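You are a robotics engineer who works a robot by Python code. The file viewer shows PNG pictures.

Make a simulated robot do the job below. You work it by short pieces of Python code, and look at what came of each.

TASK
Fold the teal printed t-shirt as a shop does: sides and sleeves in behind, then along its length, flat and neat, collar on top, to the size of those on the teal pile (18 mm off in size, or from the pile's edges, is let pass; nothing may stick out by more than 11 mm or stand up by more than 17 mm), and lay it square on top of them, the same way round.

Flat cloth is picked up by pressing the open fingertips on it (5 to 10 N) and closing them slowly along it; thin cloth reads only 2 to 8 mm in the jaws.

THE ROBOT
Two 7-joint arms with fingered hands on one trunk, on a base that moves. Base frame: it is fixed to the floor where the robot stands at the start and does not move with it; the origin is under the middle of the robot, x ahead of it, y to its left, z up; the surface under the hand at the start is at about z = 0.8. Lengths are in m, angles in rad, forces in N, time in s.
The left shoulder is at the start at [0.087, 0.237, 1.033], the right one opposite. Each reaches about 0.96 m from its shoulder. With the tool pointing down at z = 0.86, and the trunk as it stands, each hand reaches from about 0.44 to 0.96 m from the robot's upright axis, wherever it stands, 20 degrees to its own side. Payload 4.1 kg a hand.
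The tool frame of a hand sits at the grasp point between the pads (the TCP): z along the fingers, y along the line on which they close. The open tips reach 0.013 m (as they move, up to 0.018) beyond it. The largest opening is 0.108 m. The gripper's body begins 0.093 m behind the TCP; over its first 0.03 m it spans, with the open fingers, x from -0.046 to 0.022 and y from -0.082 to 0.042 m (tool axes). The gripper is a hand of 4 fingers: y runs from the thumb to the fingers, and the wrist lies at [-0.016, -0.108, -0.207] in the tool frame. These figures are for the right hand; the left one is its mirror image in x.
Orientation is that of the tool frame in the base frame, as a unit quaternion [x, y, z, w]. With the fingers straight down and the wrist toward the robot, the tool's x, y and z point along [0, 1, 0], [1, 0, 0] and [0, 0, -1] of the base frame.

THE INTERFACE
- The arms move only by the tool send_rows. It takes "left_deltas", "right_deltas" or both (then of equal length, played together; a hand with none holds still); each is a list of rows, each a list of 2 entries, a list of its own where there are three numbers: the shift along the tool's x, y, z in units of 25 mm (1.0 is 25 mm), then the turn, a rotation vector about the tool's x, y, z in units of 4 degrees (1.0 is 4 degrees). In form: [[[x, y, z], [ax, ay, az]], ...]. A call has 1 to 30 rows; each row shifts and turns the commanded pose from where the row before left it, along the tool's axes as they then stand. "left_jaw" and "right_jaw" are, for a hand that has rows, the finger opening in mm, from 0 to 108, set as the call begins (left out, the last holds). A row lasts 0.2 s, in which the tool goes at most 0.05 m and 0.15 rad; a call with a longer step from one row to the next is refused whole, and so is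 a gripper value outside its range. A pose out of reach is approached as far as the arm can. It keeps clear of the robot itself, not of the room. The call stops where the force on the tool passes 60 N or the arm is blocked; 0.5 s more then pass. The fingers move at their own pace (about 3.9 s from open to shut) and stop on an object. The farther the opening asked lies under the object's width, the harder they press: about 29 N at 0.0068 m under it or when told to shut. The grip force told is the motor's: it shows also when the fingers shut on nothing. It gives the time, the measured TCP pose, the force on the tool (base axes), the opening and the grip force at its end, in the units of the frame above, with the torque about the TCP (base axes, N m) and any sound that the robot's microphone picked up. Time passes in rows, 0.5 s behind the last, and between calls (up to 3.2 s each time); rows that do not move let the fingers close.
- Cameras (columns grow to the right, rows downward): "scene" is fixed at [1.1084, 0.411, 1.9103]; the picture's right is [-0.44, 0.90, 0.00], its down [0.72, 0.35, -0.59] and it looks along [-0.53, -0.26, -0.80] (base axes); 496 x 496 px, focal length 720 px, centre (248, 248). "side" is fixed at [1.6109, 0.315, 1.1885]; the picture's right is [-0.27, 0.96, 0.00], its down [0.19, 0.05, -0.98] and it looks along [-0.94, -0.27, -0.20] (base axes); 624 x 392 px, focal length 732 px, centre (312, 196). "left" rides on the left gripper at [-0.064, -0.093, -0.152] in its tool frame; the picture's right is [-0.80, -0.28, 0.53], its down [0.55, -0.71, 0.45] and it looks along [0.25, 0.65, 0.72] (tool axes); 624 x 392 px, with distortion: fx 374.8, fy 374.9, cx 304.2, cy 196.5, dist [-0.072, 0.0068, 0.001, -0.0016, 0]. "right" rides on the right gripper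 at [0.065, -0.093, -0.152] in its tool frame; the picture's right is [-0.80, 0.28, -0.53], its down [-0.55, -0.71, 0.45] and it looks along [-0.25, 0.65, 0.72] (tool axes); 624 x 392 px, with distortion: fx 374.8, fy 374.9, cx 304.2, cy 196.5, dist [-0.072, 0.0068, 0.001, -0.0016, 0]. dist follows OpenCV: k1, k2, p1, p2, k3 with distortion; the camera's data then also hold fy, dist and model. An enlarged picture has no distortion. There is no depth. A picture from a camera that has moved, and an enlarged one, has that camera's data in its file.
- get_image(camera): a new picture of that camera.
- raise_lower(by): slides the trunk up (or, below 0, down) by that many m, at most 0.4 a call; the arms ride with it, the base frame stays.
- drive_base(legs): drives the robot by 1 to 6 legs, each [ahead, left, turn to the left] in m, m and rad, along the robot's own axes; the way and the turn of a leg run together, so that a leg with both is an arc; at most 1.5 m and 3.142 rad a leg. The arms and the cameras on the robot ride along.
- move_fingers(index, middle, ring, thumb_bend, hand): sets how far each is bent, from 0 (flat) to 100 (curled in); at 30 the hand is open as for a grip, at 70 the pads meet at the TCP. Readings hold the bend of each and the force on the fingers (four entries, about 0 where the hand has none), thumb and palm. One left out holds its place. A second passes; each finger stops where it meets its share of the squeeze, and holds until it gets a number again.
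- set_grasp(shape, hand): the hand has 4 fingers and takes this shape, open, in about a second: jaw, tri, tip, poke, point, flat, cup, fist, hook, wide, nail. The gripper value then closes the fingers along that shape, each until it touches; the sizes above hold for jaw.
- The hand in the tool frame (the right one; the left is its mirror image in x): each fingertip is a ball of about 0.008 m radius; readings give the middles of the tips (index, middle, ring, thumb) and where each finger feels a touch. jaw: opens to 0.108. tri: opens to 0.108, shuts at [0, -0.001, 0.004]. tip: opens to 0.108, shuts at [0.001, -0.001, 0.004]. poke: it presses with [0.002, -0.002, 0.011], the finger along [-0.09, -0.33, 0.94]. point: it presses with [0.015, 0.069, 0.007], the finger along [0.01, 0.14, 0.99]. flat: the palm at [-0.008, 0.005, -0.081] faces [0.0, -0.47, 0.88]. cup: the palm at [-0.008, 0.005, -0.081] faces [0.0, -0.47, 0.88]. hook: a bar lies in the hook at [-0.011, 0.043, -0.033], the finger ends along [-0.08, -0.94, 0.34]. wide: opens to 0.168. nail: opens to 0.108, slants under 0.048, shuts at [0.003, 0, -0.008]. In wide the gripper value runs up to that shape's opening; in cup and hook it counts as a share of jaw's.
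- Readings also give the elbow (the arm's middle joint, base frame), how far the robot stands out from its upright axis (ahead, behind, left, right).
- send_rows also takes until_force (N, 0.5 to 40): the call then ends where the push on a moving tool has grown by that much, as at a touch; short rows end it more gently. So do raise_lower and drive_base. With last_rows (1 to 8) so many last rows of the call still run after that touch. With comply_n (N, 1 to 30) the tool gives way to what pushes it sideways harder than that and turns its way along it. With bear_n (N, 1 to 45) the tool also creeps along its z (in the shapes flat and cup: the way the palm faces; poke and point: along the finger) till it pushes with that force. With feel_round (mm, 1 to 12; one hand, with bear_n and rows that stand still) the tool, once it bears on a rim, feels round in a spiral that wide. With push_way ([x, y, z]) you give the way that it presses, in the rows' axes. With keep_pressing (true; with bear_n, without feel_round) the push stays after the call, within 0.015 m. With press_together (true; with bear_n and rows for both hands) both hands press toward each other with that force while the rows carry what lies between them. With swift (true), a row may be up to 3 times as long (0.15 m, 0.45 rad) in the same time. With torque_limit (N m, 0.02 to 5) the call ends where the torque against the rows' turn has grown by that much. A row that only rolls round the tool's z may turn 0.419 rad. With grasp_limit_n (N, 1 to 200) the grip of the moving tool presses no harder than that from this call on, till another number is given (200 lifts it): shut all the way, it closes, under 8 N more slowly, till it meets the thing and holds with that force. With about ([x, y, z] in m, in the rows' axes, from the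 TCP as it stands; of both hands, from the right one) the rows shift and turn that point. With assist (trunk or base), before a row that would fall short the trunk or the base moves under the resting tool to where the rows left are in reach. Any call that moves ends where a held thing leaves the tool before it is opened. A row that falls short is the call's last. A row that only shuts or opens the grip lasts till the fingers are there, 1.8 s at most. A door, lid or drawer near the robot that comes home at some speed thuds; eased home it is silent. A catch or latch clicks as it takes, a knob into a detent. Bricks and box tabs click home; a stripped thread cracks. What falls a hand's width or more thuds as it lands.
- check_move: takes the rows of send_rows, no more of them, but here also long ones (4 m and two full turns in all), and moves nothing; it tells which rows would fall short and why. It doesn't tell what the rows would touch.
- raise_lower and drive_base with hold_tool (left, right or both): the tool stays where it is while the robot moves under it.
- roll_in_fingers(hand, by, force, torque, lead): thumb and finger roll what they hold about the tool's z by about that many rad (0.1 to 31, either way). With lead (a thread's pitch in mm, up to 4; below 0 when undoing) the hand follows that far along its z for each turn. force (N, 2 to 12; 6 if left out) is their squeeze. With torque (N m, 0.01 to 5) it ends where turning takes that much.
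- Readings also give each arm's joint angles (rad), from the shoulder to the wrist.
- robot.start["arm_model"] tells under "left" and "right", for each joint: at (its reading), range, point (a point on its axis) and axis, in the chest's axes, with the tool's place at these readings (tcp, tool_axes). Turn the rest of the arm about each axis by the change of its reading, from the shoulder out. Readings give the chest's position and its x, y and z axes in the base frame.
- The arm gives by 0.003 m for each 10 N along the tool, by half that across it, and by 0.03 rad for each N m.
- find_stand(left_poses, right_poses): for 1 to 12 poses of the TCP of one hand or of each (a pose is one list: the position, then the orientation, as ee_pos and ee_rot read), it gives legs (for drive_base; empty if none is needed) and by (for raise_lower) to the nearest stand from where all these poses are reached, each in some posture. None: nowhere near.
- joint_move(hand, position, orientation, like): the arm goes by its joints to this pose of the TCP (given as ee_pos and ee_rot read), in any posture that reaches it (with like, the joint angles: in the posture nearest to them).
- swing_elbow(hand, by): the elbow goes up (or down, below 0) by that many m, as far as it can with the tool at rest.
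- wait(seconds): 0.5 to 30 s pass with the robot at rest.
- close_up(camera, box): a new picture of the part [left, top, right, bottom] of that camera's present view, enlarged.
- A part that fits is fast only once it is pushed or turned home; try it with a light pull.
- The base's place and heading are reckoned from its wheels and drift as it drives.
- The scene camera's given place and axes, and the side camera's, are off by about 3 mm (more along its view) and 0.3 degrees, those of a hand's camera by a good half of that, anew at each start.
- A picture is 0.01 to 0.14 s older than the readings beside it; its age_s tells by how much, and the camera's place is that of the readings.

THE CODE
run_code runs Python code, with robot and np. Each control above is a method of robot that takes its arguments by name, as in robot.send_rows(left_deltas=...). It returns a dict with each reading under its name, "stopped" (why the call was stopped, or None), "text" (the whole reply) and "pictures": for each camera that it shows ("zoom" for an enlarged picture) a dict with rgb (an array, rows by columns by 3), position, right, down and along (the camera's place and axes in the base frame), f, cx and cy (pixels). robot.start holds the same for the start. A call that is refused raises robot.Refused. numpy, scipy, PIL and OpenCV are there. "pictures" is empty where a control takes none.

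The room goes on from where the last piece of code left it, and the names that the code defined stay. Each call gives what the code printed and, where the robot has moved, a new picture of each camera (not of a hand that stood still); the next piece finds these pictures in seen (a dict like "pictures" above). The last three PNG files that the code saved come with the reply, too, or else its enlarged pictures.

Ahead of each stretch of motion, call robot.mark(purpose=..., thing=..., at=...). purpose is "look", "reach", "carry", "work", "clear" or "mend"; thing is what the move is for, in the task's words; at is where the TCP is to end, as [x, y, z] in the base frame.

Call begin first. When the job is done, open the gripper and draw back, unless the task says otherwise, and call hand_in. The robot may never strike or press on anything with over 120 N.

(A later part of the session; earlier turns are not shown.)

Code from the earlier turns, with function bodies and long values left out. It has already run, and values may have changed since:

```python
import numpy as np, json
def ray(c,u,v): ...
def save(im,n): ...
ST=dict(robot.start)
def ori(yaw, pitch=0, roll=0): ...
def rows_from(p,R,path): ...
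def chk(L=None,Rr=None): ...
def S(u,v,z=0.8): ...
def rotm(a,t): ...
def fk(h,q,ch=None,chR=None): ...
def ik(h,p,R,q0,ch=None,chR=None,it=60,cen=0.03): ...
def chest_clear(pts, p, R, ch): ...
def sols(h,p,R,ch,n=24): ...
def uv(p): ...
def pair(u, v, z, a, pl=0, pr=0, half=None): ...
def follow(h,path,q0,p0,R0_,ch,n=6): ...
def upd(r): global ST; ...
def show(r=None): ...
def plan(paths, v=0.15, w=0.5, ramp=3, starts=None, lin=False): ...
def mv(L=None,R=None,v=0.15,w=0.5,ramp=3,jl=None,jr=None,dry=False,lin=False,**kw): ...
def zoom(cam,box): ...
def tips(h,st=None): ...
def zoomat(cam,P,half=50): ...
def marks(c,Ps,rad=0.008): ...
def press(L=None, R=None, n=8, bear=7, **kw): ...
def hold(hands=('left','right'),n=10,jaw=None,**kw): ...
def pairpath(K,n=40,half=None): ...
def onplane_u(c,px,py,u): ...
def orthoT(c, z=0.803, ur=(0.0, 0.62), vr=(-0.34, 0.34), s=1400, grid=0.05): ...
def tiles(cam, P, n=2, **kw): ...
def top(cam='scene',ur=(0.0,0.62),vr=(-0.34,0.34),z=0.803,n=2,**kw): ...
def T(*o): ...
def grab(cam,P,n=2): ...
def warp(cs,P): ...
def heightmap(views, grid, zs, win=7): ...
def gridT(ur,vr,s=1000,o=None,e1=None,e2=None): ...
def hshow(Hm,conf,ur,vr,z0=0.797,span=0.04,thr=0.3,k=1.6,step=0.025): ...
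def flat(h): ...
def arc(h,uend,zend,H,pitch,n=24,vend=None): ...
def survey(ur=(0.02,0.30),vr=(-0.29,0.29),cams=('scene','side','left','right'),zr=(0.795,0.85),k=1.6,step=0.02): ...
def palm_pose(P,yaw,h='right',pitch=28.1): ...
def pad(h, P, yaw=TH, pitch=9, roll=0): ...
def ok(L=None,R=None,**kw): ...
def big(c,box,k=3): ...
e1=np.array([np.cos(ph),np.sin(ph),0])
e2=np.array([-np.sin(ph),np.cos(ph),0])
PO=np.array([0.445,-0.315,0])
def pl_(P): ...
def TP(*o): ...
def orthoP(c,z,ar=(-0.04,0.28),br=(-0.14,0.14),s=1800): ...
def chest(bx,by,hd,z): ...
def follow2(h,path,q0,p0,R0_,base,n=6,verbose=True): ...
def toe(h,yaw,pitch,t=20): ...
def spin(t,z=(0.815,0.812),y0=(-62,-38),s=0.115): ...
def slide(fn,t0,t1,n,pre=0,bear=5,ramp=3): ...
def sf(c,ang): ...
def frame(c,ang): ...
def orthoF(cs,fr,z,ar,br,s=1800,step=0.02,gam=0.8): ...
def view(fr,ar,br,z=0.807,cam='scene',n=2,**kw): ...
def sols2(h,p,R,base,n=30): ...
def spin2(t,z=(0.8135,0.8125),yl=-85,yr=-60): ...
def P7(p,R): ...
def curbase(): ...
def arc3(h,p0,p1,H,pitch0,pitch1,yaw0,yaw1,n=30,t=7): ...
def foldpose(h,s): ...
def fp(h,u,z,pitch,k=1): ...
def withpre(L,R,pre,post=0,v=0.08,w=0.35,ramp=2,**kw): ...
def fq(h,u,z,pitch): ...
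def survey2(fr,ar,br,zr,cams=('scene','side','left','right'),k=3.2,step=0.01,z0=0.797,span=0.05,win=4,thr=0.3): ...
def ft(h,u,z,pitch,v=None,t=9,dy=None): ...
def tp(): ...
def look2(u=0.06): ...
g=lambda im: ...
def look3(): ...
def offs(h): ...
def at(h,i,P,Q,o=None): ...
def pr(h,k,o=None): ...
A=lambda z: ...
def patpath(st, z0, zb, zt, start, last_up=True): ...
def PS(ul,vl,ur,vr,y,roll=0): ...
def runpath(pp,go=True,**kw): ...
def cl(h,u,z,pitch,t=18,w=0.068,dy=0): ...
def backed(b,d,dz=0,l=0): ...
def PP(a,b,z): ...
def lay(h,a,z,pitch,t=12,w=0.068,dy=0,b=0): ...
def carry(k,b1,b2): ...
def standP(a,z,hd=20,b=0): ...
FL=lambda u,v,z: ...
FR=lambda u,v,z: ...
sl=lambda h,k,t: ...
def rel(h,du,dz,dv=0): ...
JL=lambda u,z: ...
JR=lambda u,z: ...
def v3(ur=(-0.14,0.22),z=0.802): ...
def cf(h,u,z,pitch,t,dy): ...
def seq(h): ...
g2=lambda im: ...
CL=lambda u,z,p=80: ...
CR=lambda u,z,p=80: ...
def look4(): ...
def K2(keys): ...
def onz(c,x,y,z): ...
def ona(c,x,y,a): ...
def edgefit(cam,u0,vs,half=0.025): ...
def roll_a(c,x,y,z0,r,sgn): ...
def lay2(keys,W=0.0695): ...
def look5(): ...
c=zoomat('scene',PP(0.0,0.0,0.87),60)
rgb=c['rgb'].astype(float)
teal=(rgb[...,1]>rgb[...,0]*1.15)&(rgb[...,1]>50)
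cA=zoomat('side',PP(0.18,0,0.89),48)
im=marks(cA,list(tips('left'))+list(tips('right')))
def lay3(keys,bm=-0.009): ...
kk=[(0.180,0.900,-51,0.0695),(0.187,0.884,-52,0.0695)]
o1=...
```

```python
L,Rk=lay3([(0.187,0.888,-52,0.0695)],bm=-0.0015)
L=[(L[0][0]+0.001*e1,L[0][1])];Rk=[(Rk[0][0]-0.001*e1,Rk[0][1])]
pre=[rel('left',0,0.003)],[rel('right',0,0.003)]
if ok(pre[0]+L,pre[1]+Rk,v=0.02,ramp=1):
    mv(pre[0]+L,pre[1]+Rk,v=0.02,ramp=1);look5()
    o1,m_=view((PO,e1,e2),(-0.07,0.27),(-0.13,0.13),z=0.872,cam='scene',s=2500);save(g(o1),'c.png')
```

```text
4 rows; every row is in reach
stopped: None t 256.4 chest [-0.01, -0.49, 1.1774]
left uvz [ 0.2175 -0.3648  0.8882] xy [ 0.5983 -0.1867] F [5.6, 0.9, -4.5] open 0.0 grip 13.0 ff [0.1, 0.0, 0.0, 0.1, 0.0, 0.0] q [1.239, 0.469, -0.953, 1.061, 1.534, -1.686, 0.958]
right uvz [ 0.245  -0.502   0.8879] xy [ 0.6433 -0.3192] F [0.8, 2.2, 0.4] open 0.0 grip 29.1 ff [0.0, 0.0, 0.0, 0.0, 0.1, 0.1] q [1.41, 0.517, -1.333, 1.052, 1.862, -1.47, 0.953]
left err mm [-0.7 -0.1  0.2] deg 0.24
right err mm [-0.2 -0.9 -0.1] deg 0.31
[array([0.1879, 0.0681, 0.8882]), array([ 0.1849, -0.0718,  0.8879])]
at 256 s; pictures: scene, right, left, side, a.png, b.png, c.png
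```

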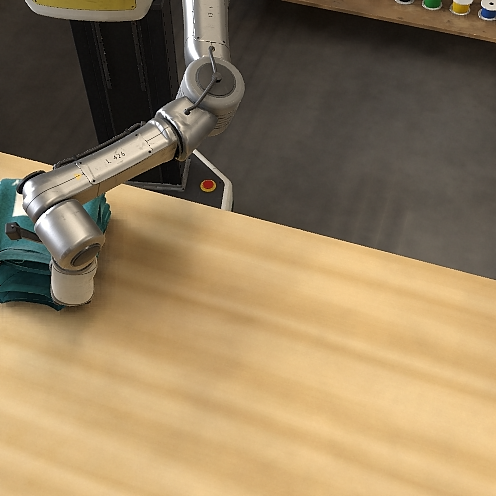

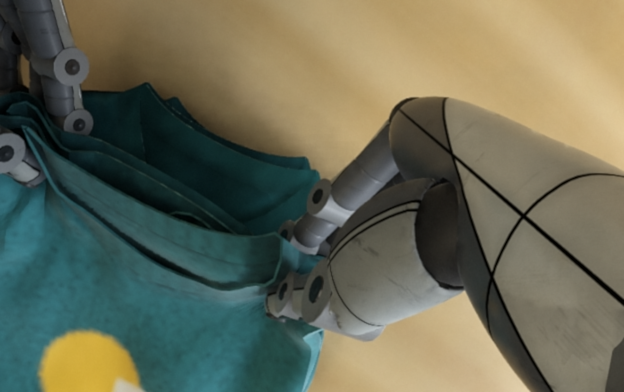

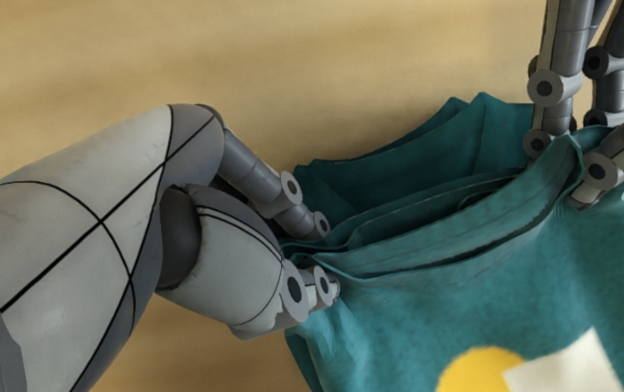

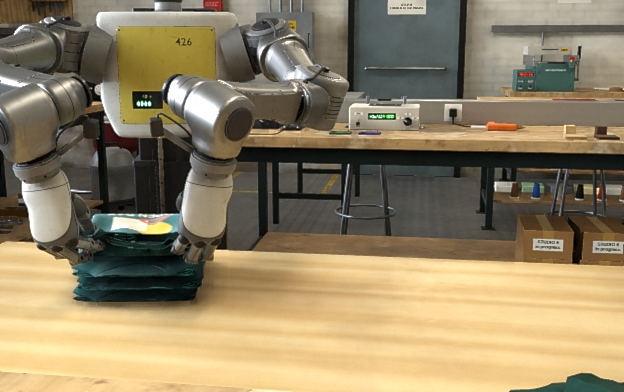

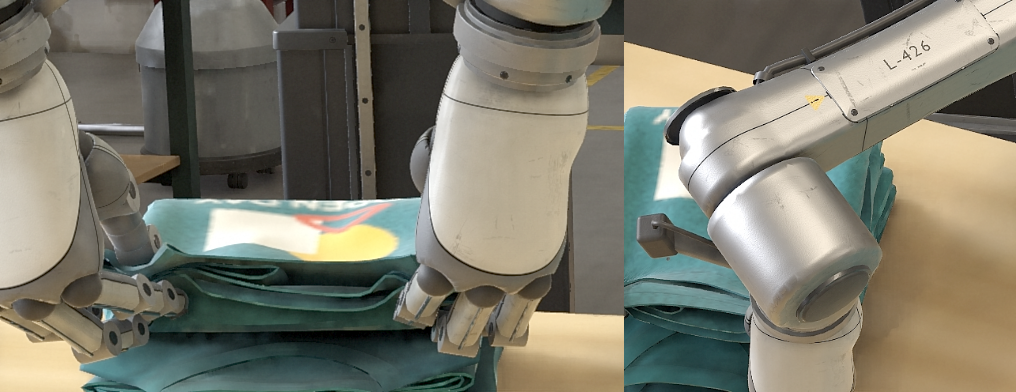

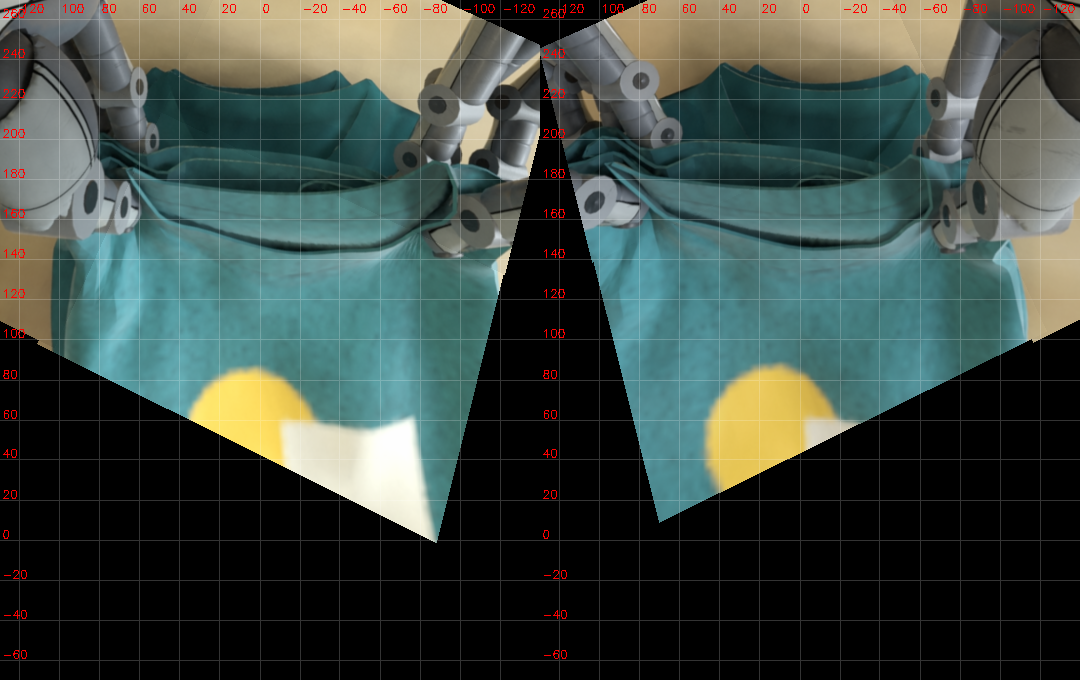

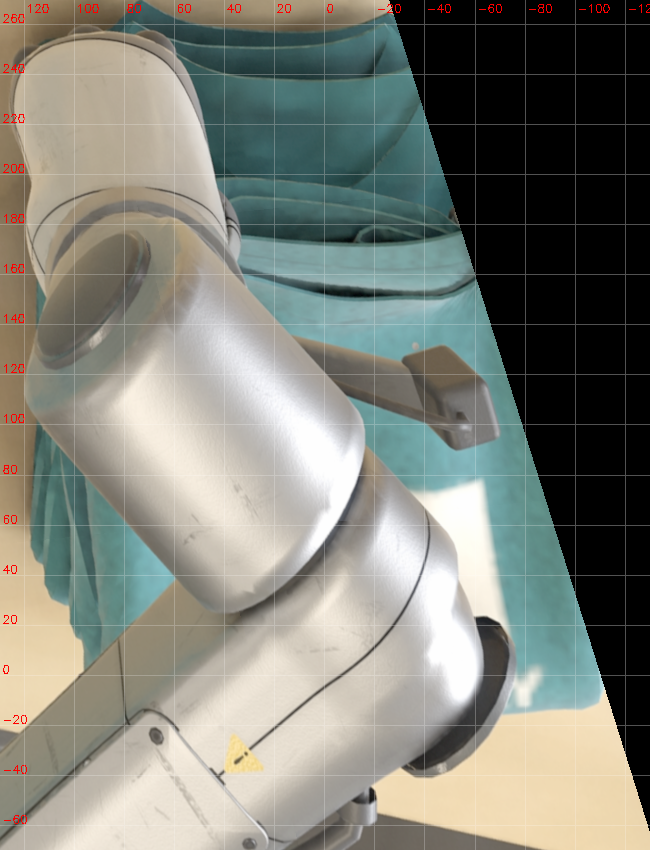

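```python
robot.mark(purpose='clear',thing='folded teal t-shirt on the pile',at=PP(0.25,-0.09,0.93).round(3).tolist())
for h in('left','right'): upd(robot.move_fingers(thumb_bend=25,hand=h))
L,Rk=lay3([(0.205,0.887,-49,0.073),(0.228,0.886,-44,0.078),(0.252,0.886,-38,0.084)],bm=-0.0015)
save(g(zoomat('side',PP(0.18,0,0.89),48)['rgb']),'c.png')
print([np.round(pl_(p),3).tolist() for p in tips('left')],[np.round(pl_(p),3).tolist() for p in tips('right')])
if ok(L,Rk,v=0.05,w=0.3):
    mv(L,Rk,v=0.05,w=0.3);look5()
```

```text
[[0.187, 0.063, 0.893], [0.184, 0.078, 0.887], [0.187, 0.095, 0.879], [0.146, 0.076, 0.939]] [[0.179, -0.07, 0.907], [0.178, -0.084, 0.896], [0.178, -0.098, 0.889], [0.142, -0.079, 0.938]]
10 rows; every row is in reach
stopped: None t 261.6 chest [-0.0097, -0.4899, 1.1774]
left uvz [ 0.2782 -0.337   0.8853] xy [ 0.6548 -0.1513] F [1.9, -1.5, -2.7] open 0.047 grip 0.0 ff [0.1, 0.0, 0.0, 0.1, 0.1, 0.0] q [1.264, 0.463, -0.962, 0.977, 1.393, -1.504, 0.834]
right uvz [ 0.3125 -0.5007  0.8859] xy [ 0.7101 -0.3092] F [-0.2, -1.0, 0.2] open 0.0322 grip 0.1 ff [0.1, 0.1, 0.0, 0.0, 0.1, 0.0] q [1.431, 0.51, -1.363, 0.986, 1.731, -1.293, 0.876]
left err mm [ 0.7 -0.2 -0.7] deg 0.24
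right err mm [-0.4  0.2 -0.1] deg 0.24
[array([0.2531, 0.0821, 0.8853]), array([ 0.2511, -0.0852,  0.8859])]
at 262 s; pictures: scene, right, left, side, c.png, a.png, b.png
```

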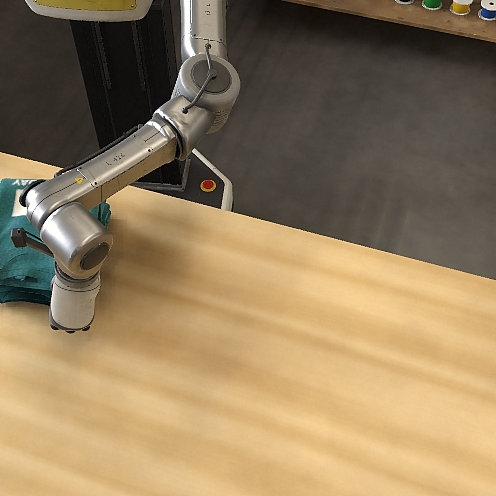

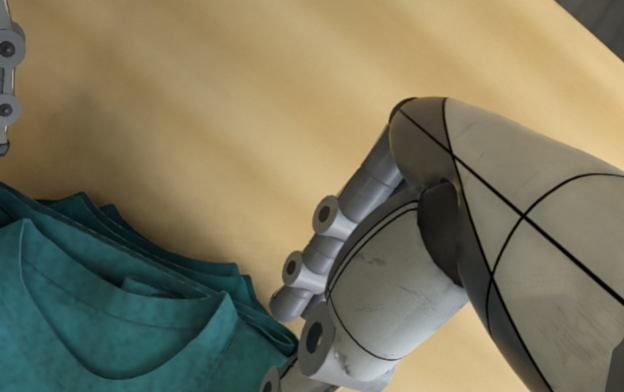

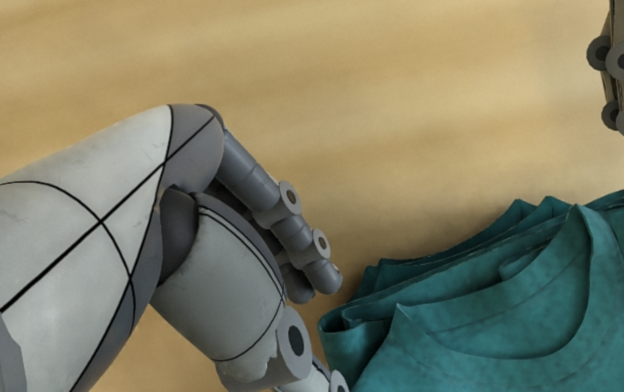

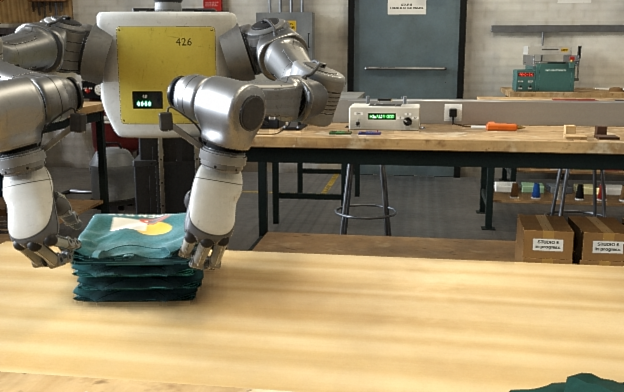

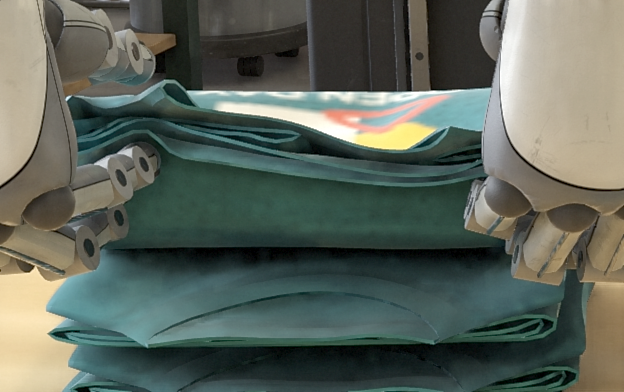

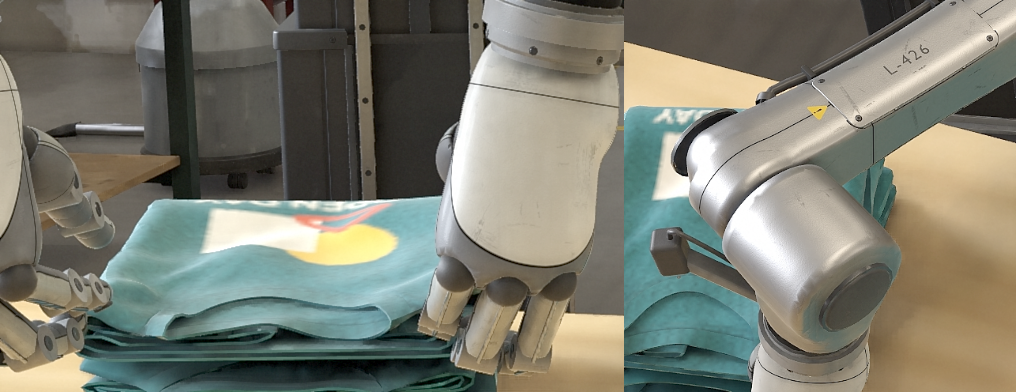

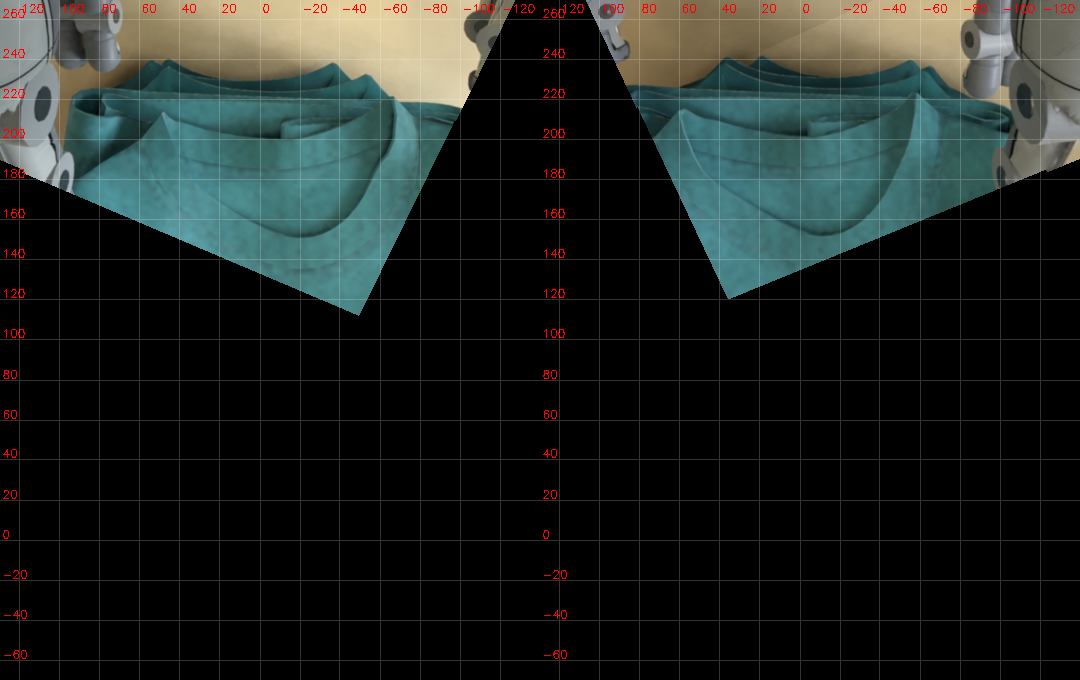

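```python
L,Rk=lay3([(0.258,0.915,-33,0.088),(0.22,0.965,-18,0.092),(0.13,0.985,-5,0.095)],bm=-0.005)
robot.mark(purpose='clear',thing='folded teal t-shirt on the pile',at=Rk[-1][0].round(3).tolist())
if ok(L,Rk,v=0.13,w=0.45):
    mv(L,Rk,v=0.13,w=0.45);look5()
    o1,m_=view((PO,e1,e2),(-0.07,0.27),(-0.13,0.13),z=0.872,cam='scene',s=2500);save(g(o1),'c.png')
```

```text
11 rows; every row is in reach
stopped: None t 264.4 chest [-0.0112, -0.4904, 1.177]
left uvz [ 0.1565 -0.3557  0.9863] xy [ 0.5366 -0.1856] F [-0.6, -0.5, -1.3] open 0.047 grip 0.1 ff [0.1, 0.0, 0.0, 0.1, 0.1, 0.0] q [1.038, 0.897, -0.922, 2.159, 0.909, -1.435, 1.457]
right uvz [ 0.1965 -0.5412  0.9855] xy [ 0.6003 -0.3644] F [0.5, 0.7, -0.9] open 0.0319 grip 0.1 ff [0.0, 0.0, 0.0, 0.0, 0.1, 0.0] q [1.429, 1.042, -1.445, 2.176, 0.949, -1.112, 1.738]
left err mm [-0.3  0.2  1.3] deg 0.19
right err mm [-0.5  0.3  0.5] deg 0.62
[array([0.1303, 0.0903, 0.9863]), array([ 0.129 , -0.0995,  0.9855])]
at 264 s; pictures: scene, right, left, side, a.png, b.png, c.png
```

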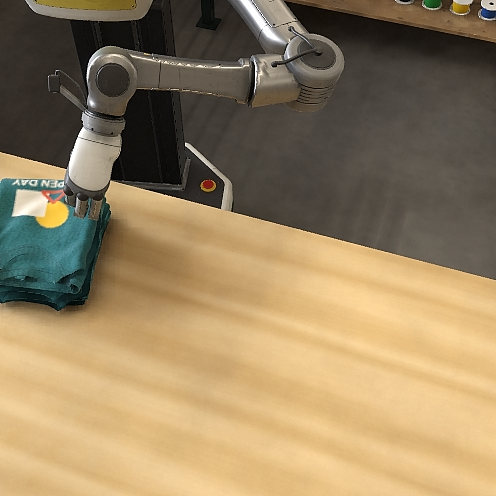

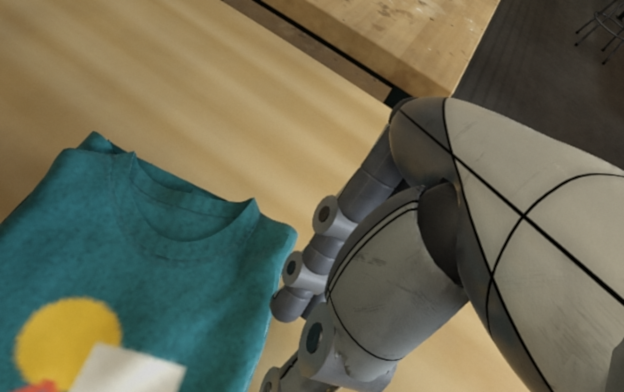

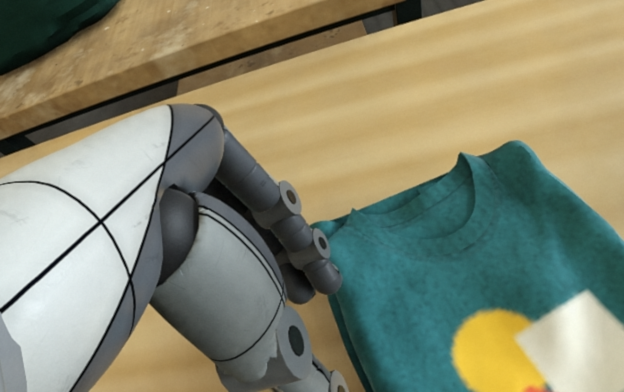

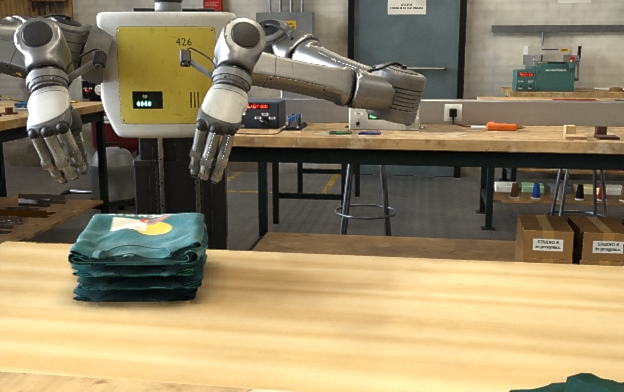

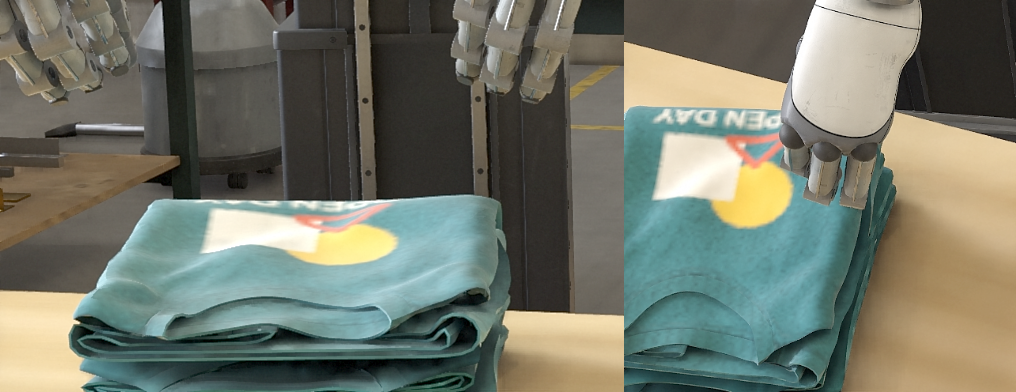

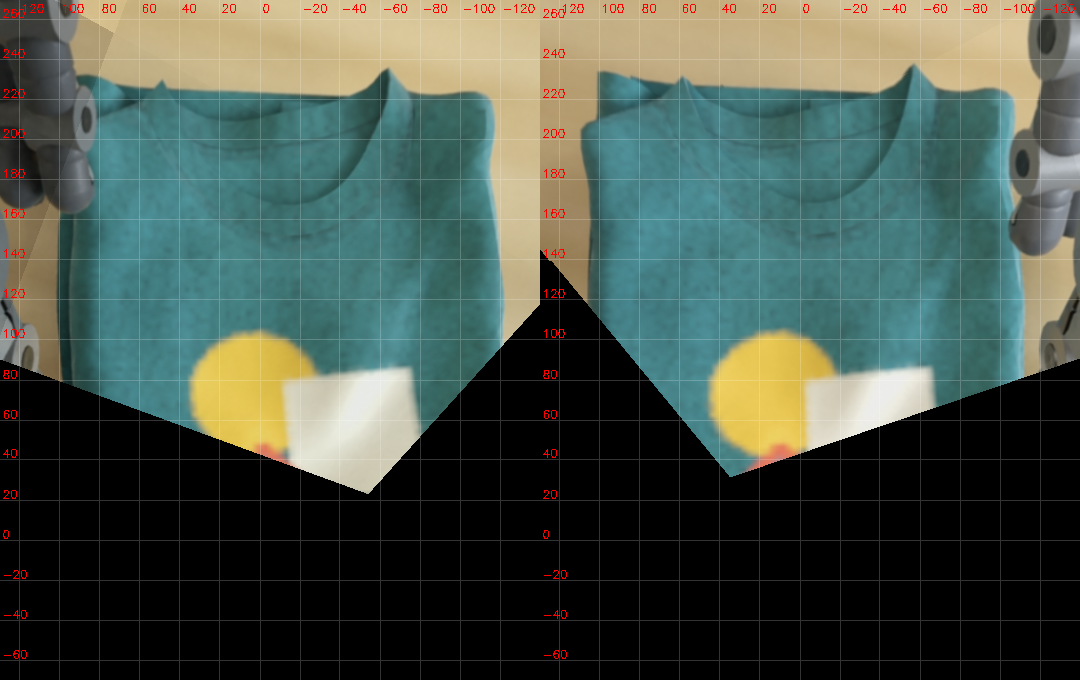

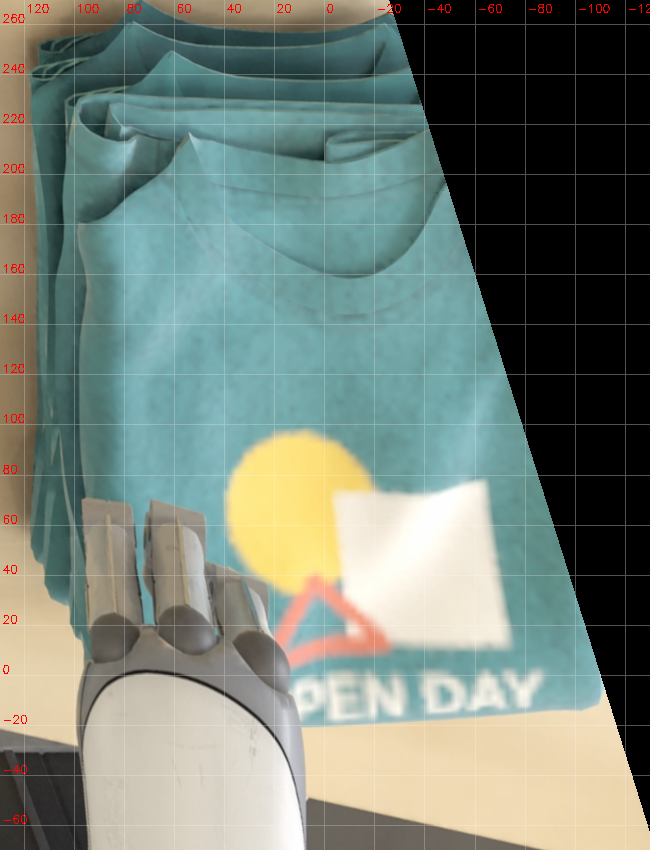

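```python
Pa=PP(0.205,0.07,0.87);Pb=PP(0.21,-0.08,0.87)
cs=[zoomat('side',Pa,20),zoomat('right',Pa,45),zoomat('side',Pb,20),zoomat('left',Pb,45)]
c4=zoomat('scene',Pa,28)
H=388
save(g(np.vstack([np.hstack([cs[0]['rgb'][:H],cs[1]['rgb'][:H]]),np.hstack([cs[2]['rgb'][:H],cs[3]['rgb'][:H]])])),'a.png');save(g(c4['rgb']),'b.png')
im,Hm,conf,V=survey2((PO,e1,e2),(-0.04,0.25),(-0.125,0.12),(0.845,0.90),z0=0.855,span=0.04,k=3.4,win=5)
save(im,'h.png')
```

```text
at 264 s; pictures: a.png, b.png, h.png
```

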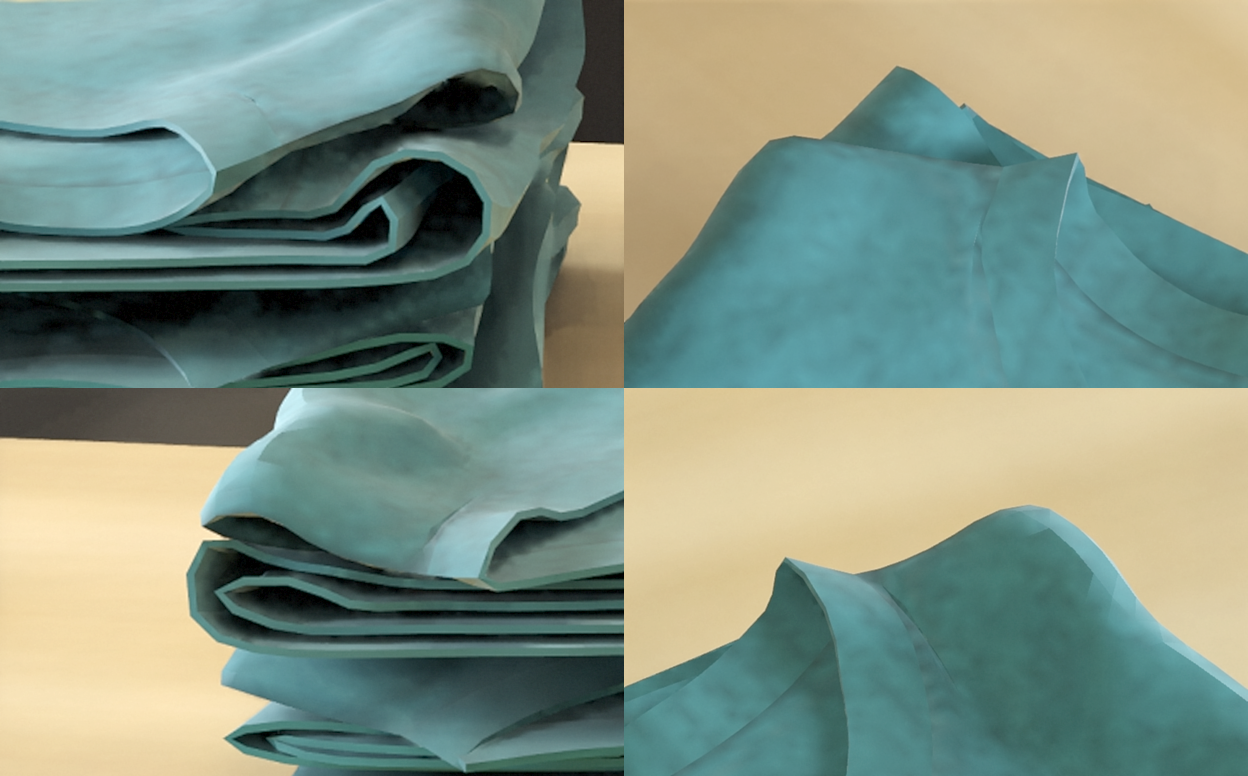

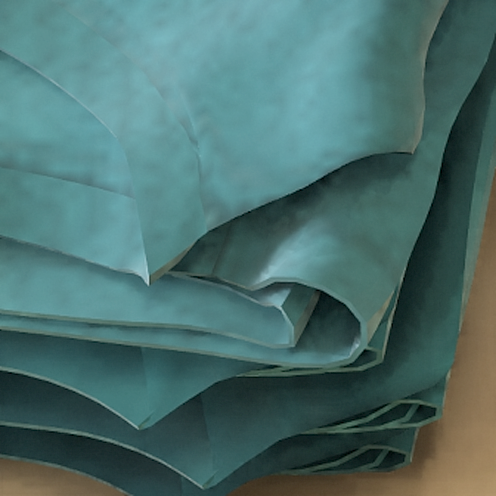

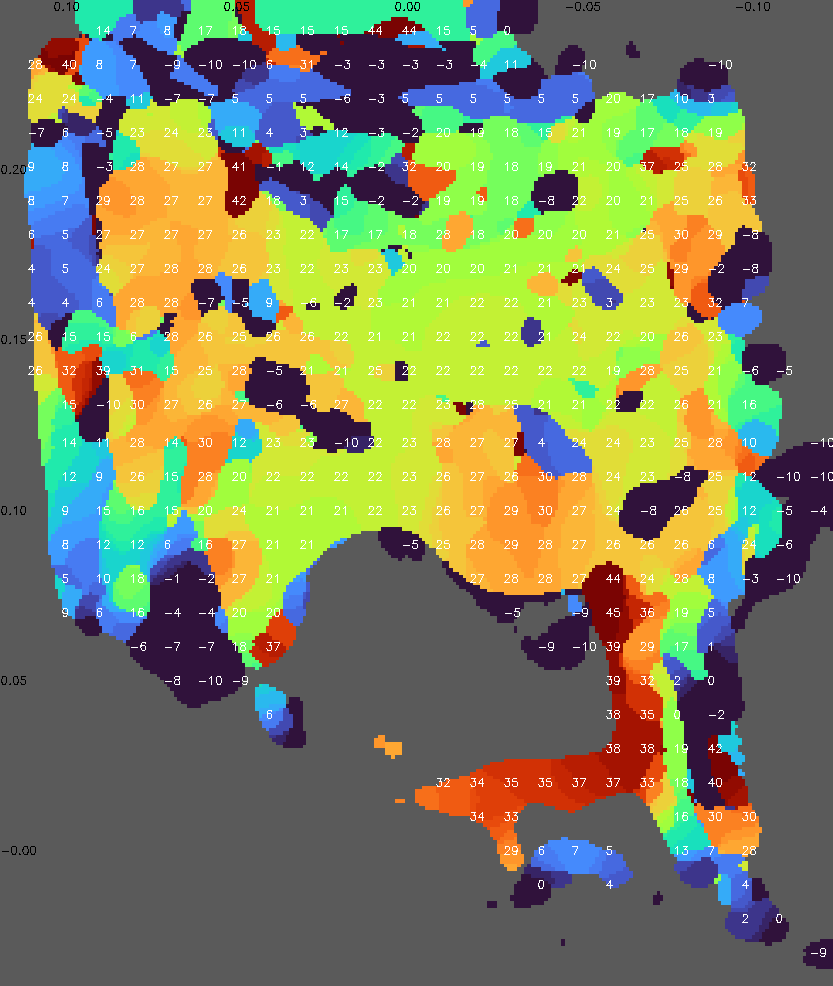

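```python
print('tip L',TP((cs[0],213,190),(c4,150,283)),TP((cs[0],213,180),(cs[1],1076-624,153)))
print('shoulder corner L',TP((cs[0],519,95),(c4,414,152)))
print('hem roll top L',TP((cs[0],415,152),(c4,305,281)))
print('hem side L',TP((cs[0],488,225),(c4,364,340)))
print('inner hem L',TP((cs[0],392,245),(c4,293,340)))
print('pile tip L',TP((cs[0],186,384),(c4,139,428)))
print('tip R',TP((cs[2],484,578-388),(cs[3],786-624,558-388)))
print('shoulder R',TP((cs[2],215,517-388),(cs[3],1032-624,505-388)))
for nm,x,y,a in(('R shoulder side',202,523-388,0.21),('R hem side',187,585-388,0.215),('R hem bottom',400,655-388,0.215),('pile R shoulder',221,683-388,0.208),('pile R hem',225,738-388,0.212)): print(nm,ona(cs[2],x,y,a))
cN=zoomat('side',PP(0.0,0,0.88),42);save(g(cN['rgb']),'a.png')
cM=zoomat('scene',PP(0.02,0.0,0.88),62);save(g(cM['rgb']),'b.png')
```

```text
tip L (array([0.219 , 0.0562, 0.8761]), [array([-0.2, -0.3]), array([0.4, 0. ])]) (array([0.2222, 0.0543, 0.8776]), [array([-15.4,   6. ]), array([-12.9,  -5.4])])
shoulder corner L (array([0.1871, 0.1018, 0.8818]), [array([ 0.7, -0.1]), array([-0.3, -0.2])])
hem roll top L (array([0.2189, 0.0879, 0.8815]), [array([ 0.6, -0.1]), array([-0.2, -0.1])])
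hem side L (array([0.2247, 0.0992, 0.8711]), [array([-0.8, -0.5]), array([0.9, 0.2])])
inner hem L (array([0.2241, 0.0843, 0.868 ]), [array([-0.1, -0.3]), array([0.3, 0. ])])
pile tip L (array([0.2362, 0.053 , 0.8498]), [array([-0.8, -0.6]), array([1. , 0.2])])
tip R (array([ 0.2255, -0.0535,  0.877 ]), [array([-21.8,  -9.3]), array([-13.9,  11.7])])
shoulder R (array([ 0.2088, -0.0971,  0.8831]), [array([-17.2,  -9.9]), array([-12.9,  11.1])])
R shoulder side [ 0.21   -0.0962  0.8808]
R hem side [ 0.215  -0.0978  0.8723]
R hem bottom [ 0.215  -0.0661  0.8603]
pile R shoulder [ 0.208  -0.0955  0.8543]
pile R hem [ 0.212  -0.0944  0.8465]
at 264 s; pictures: a.png, b.png
```

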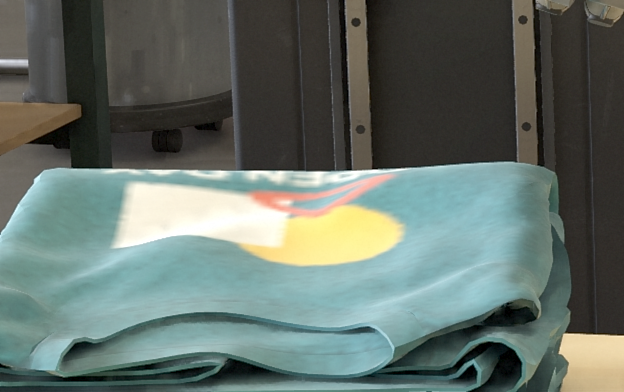

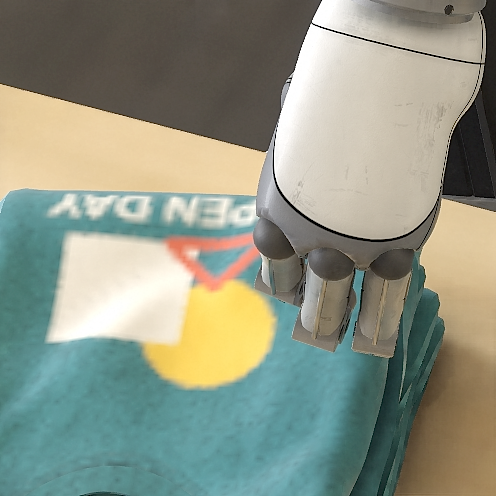

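```python
def line2(c,x,y):
    d=ray(c,x,y);o=pl_(np.array(c['position']));dd=np.array([d@e1,d[2]]);dd/=np.linalg.norm(dd);n=np.array([dd[1],-dd[0]]);n=n if n[1]>0 else -n
    return n,n@np.array([o[0],o[2]])
def fitroll(o1,o2,zb=0.858):
    (n1,c1),(n2,c2)=line2(*o1),line2(*o2)
    A=np.array([[n1[0],n1[1]+1],[n2[0],n2[1]+1]]);b=np.array([c1-n1[1]*zb,c2-n2[1]*zb]);a,r=np.linalg.solve(A,b)
    return 'centre a %.4f r %.4f edge %.4f top %.4f'%(a,r,a-r,zb+2*r)
print(fitroll((cN,80,169),(cM,40,190)),ona(cN,80,169,0.0),roll_a(cM,40,190,0.875,0.017,1))
print(fitroll((cN,270,169),(cM,235,194)),ona(cN,270,169,0.0),roll_a(cM,235,194,0.875,0.017,1))
for x,y in((35,185),(557,185),(500,162)): print(ona(cN,x,y,0.0))
print('white corners',TP((cN,126,182),(cM,66,233)),TP((cN,113,247),(cM,48,342)))
print('red apex',TP((cN,300,215),(cM,213,289)),'red right',TP((cN,253,192),(cM,167,241)))
```

```text
centre a 0.0130 r 0.0180 edge -0.0049 top 0.8939 [-0.     -0.0878  0.8915] (np.float64(0.011), np.float64(-0.094))
centre a 0.0020 r 0.0161 edge -0.0141 top 0.8903 [-0.     -0.0154  0.8902] (np.float64(0.0039), np.float64(0.0))
[-0.     -0.1052  0.8854]
[-0.      0.0949  0.8819]
[-0.      0.0731  0.8915]
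white corners (array([ 0.0285, -0.0647,  0.8924]), [array([0.8, 0.1]), array([-0.5, -0.2])]) (array([ 0.0847, -0.0593,  0.8812]), [array([0.8, 0.1]), array([-0.5, -0.2])])
red apex (array([0.0455, 0.0049, 0.8815]), [array([7.8, 2.5]), array([-6.4, -1.7])]) red right (array([ 0.0239, -0.0186,  0.8868]), [array([-0.2, -0.2]), array([0.3, 0. ])])
at 264 s; pictures: none, as the robot has not moved
```

```python
robot.mark(purpose='mend',thing='teal t-shirt on the pile: roll its fold so the collar half covers the hem',at=PP(0.06,-0.075,0.88).round(3).tolist())
for h in('left','right'): upd(robot.set_grasp(shape='wide',hand=h))
def PW(a,b,z):  # world (pile) coordinates -> told frame
    return PP(a,b-0.005-0.0025*a/0.23,z+0.0025)
def wl(p):
    q=pl_(p);return np.array([q[0],q[1]+0.005+0.0025*q[0]/0.23,q[2]-0.0025])
def tw():
    for h in('left','right'): print(h,[np.round(wl(p),4).tolist() for p in tips(h)],ST[h+'_opening'],ST[h+'_bend'],ST[h+'_finger forces'])
tw();OW={h:offs(h) for h in('left','right')};print(OW)
def QW(h,pitch,t=10,dy=3): return toe(h,19.5+(-dy if h=='left' else dy),pitch,t)
L=[(PW(0.055,0.066,0.925),QW('left',-6))];Rk=[(PW(0.068,-0.068,0.925),QW('right',-6))]
if ok(L,Rk,v=0.1):
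    mv(L,Rk,v=0.08,jl=150,jr=150);tw();print({h:offs(h) for h in('left','right')});look5()
```

```text
left [[0.2228, 0.0926, 0.9964], [0.2227, 0.1115, 0.992], [0.2237, 0.1296, 0.9899], [0.0411, 0.1118, 1.0046]] 0.1661 [12.0, 14.0, 10.0, 0.0] [0.0, 0.0, 0.0, 0.1, 0.0, 0.0]
right [[0.2192, -0.0893, 0.9947], [0.2179, -0.1072, 0.9896], [0.2184, -0.1253, 0.9879], [0.0402, -0.1068, 1.0045]] 0.1658 [13.0, 15.0, 12.0, 0.0] [0.1, 0.0, 0.1, 0.0, 0.0, 0.1]
{'left': array([[-0.0092,  0.0912, -0.0188],
       [ 0.0102,  0.0913, -0.0195],
       [ 0.0282,  0.0922, -0.0223],
       [ 0.0114, -0.0907, -0.0161]]), 'right': array([[ 0.0093,  0.089 , -0.0173],
       [-0.0093,  0.0885, -0.017 ],
       [-0.0272,  0.0894, -0.0201],
       [-0.0103, -0.0899, -0.0167]])}
9 rows; every row is in reach
stopped: None t 269.0 chest [-0.0115, -0.4907, 1.1802]
left uvz [ 0.089  -0.4019  0.9273] xy [ 0.4757 -0.2402] F [0.3, -1.5, -1.1] open 0.15 grip 0.1 ff [0.1, 0.0, 0.0, 0.0, 0.1, 0.0] q [0.977, 0.827, -1.075, 2.32, 0.737, -1.546, 1.571]
right uvz [ 0.1308 -0.5297  0.9272] xy [ 0.5337 -0.3615] F [0.7, 0.6, 0.1] open 0.1493 grip 0.1 ff [0.0, 0.1, 0.0, 0.0, 0.0, 0.0] q [1.365, 0.951, -1.534, 2.288, 0.784, -1.222, 1.831]
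left err mm [-0.3 -0.8 -0.2] deg 0.29
right err mm [-0.4 -0.5 -0.3] deg 0.23
left [[0.1377, 0.0548, 0.9285], [0.1388, 0.0725, 0.9238], [0.1398, 0.0915, 0.9245], [-0.0259, 0.0804, 0.943]] 0.15 [19.0, 19.0, 17.0, 0.0] [0.1, 0.0, 0.0, 0.0, 0.1, 0.0]
right [[0.1493, -0.0561, 0.9271], [0.1514, -0.0752, 0.9241], [0.1536, -0.0921, 0.9248], [-0.0133, -0.0848, 0.942]] 0.1493 [19.0, 19.0, 17.0, 0.0] [0.0, 0.1, 0.0, 0.0, 0.0, 0.0]
{'left': array([[-0.0088,  0.0829, -0.0113],
       [ 0.0095,  0.0835, -0.0097],
       [ 0.0281,  0.0833, -0.0137],
       [ 0.0095, -0.0826, -0.0112]]), 'right': array([[ 0.0092,  0.0816, -0.0095],
       [-0.0102,  0.0831, -0.01  ],
       [-0.0268,  0.0844, -0.0138],
       [-0.0101, -0.0828, -0.0107]])}
[array([0.0544, 0.0598, 0.9273]), array([ 0.0674, -0.074 ,  0.9272])]
at 269 s; pictures: scene, right, left, side, a.png, b.png
```

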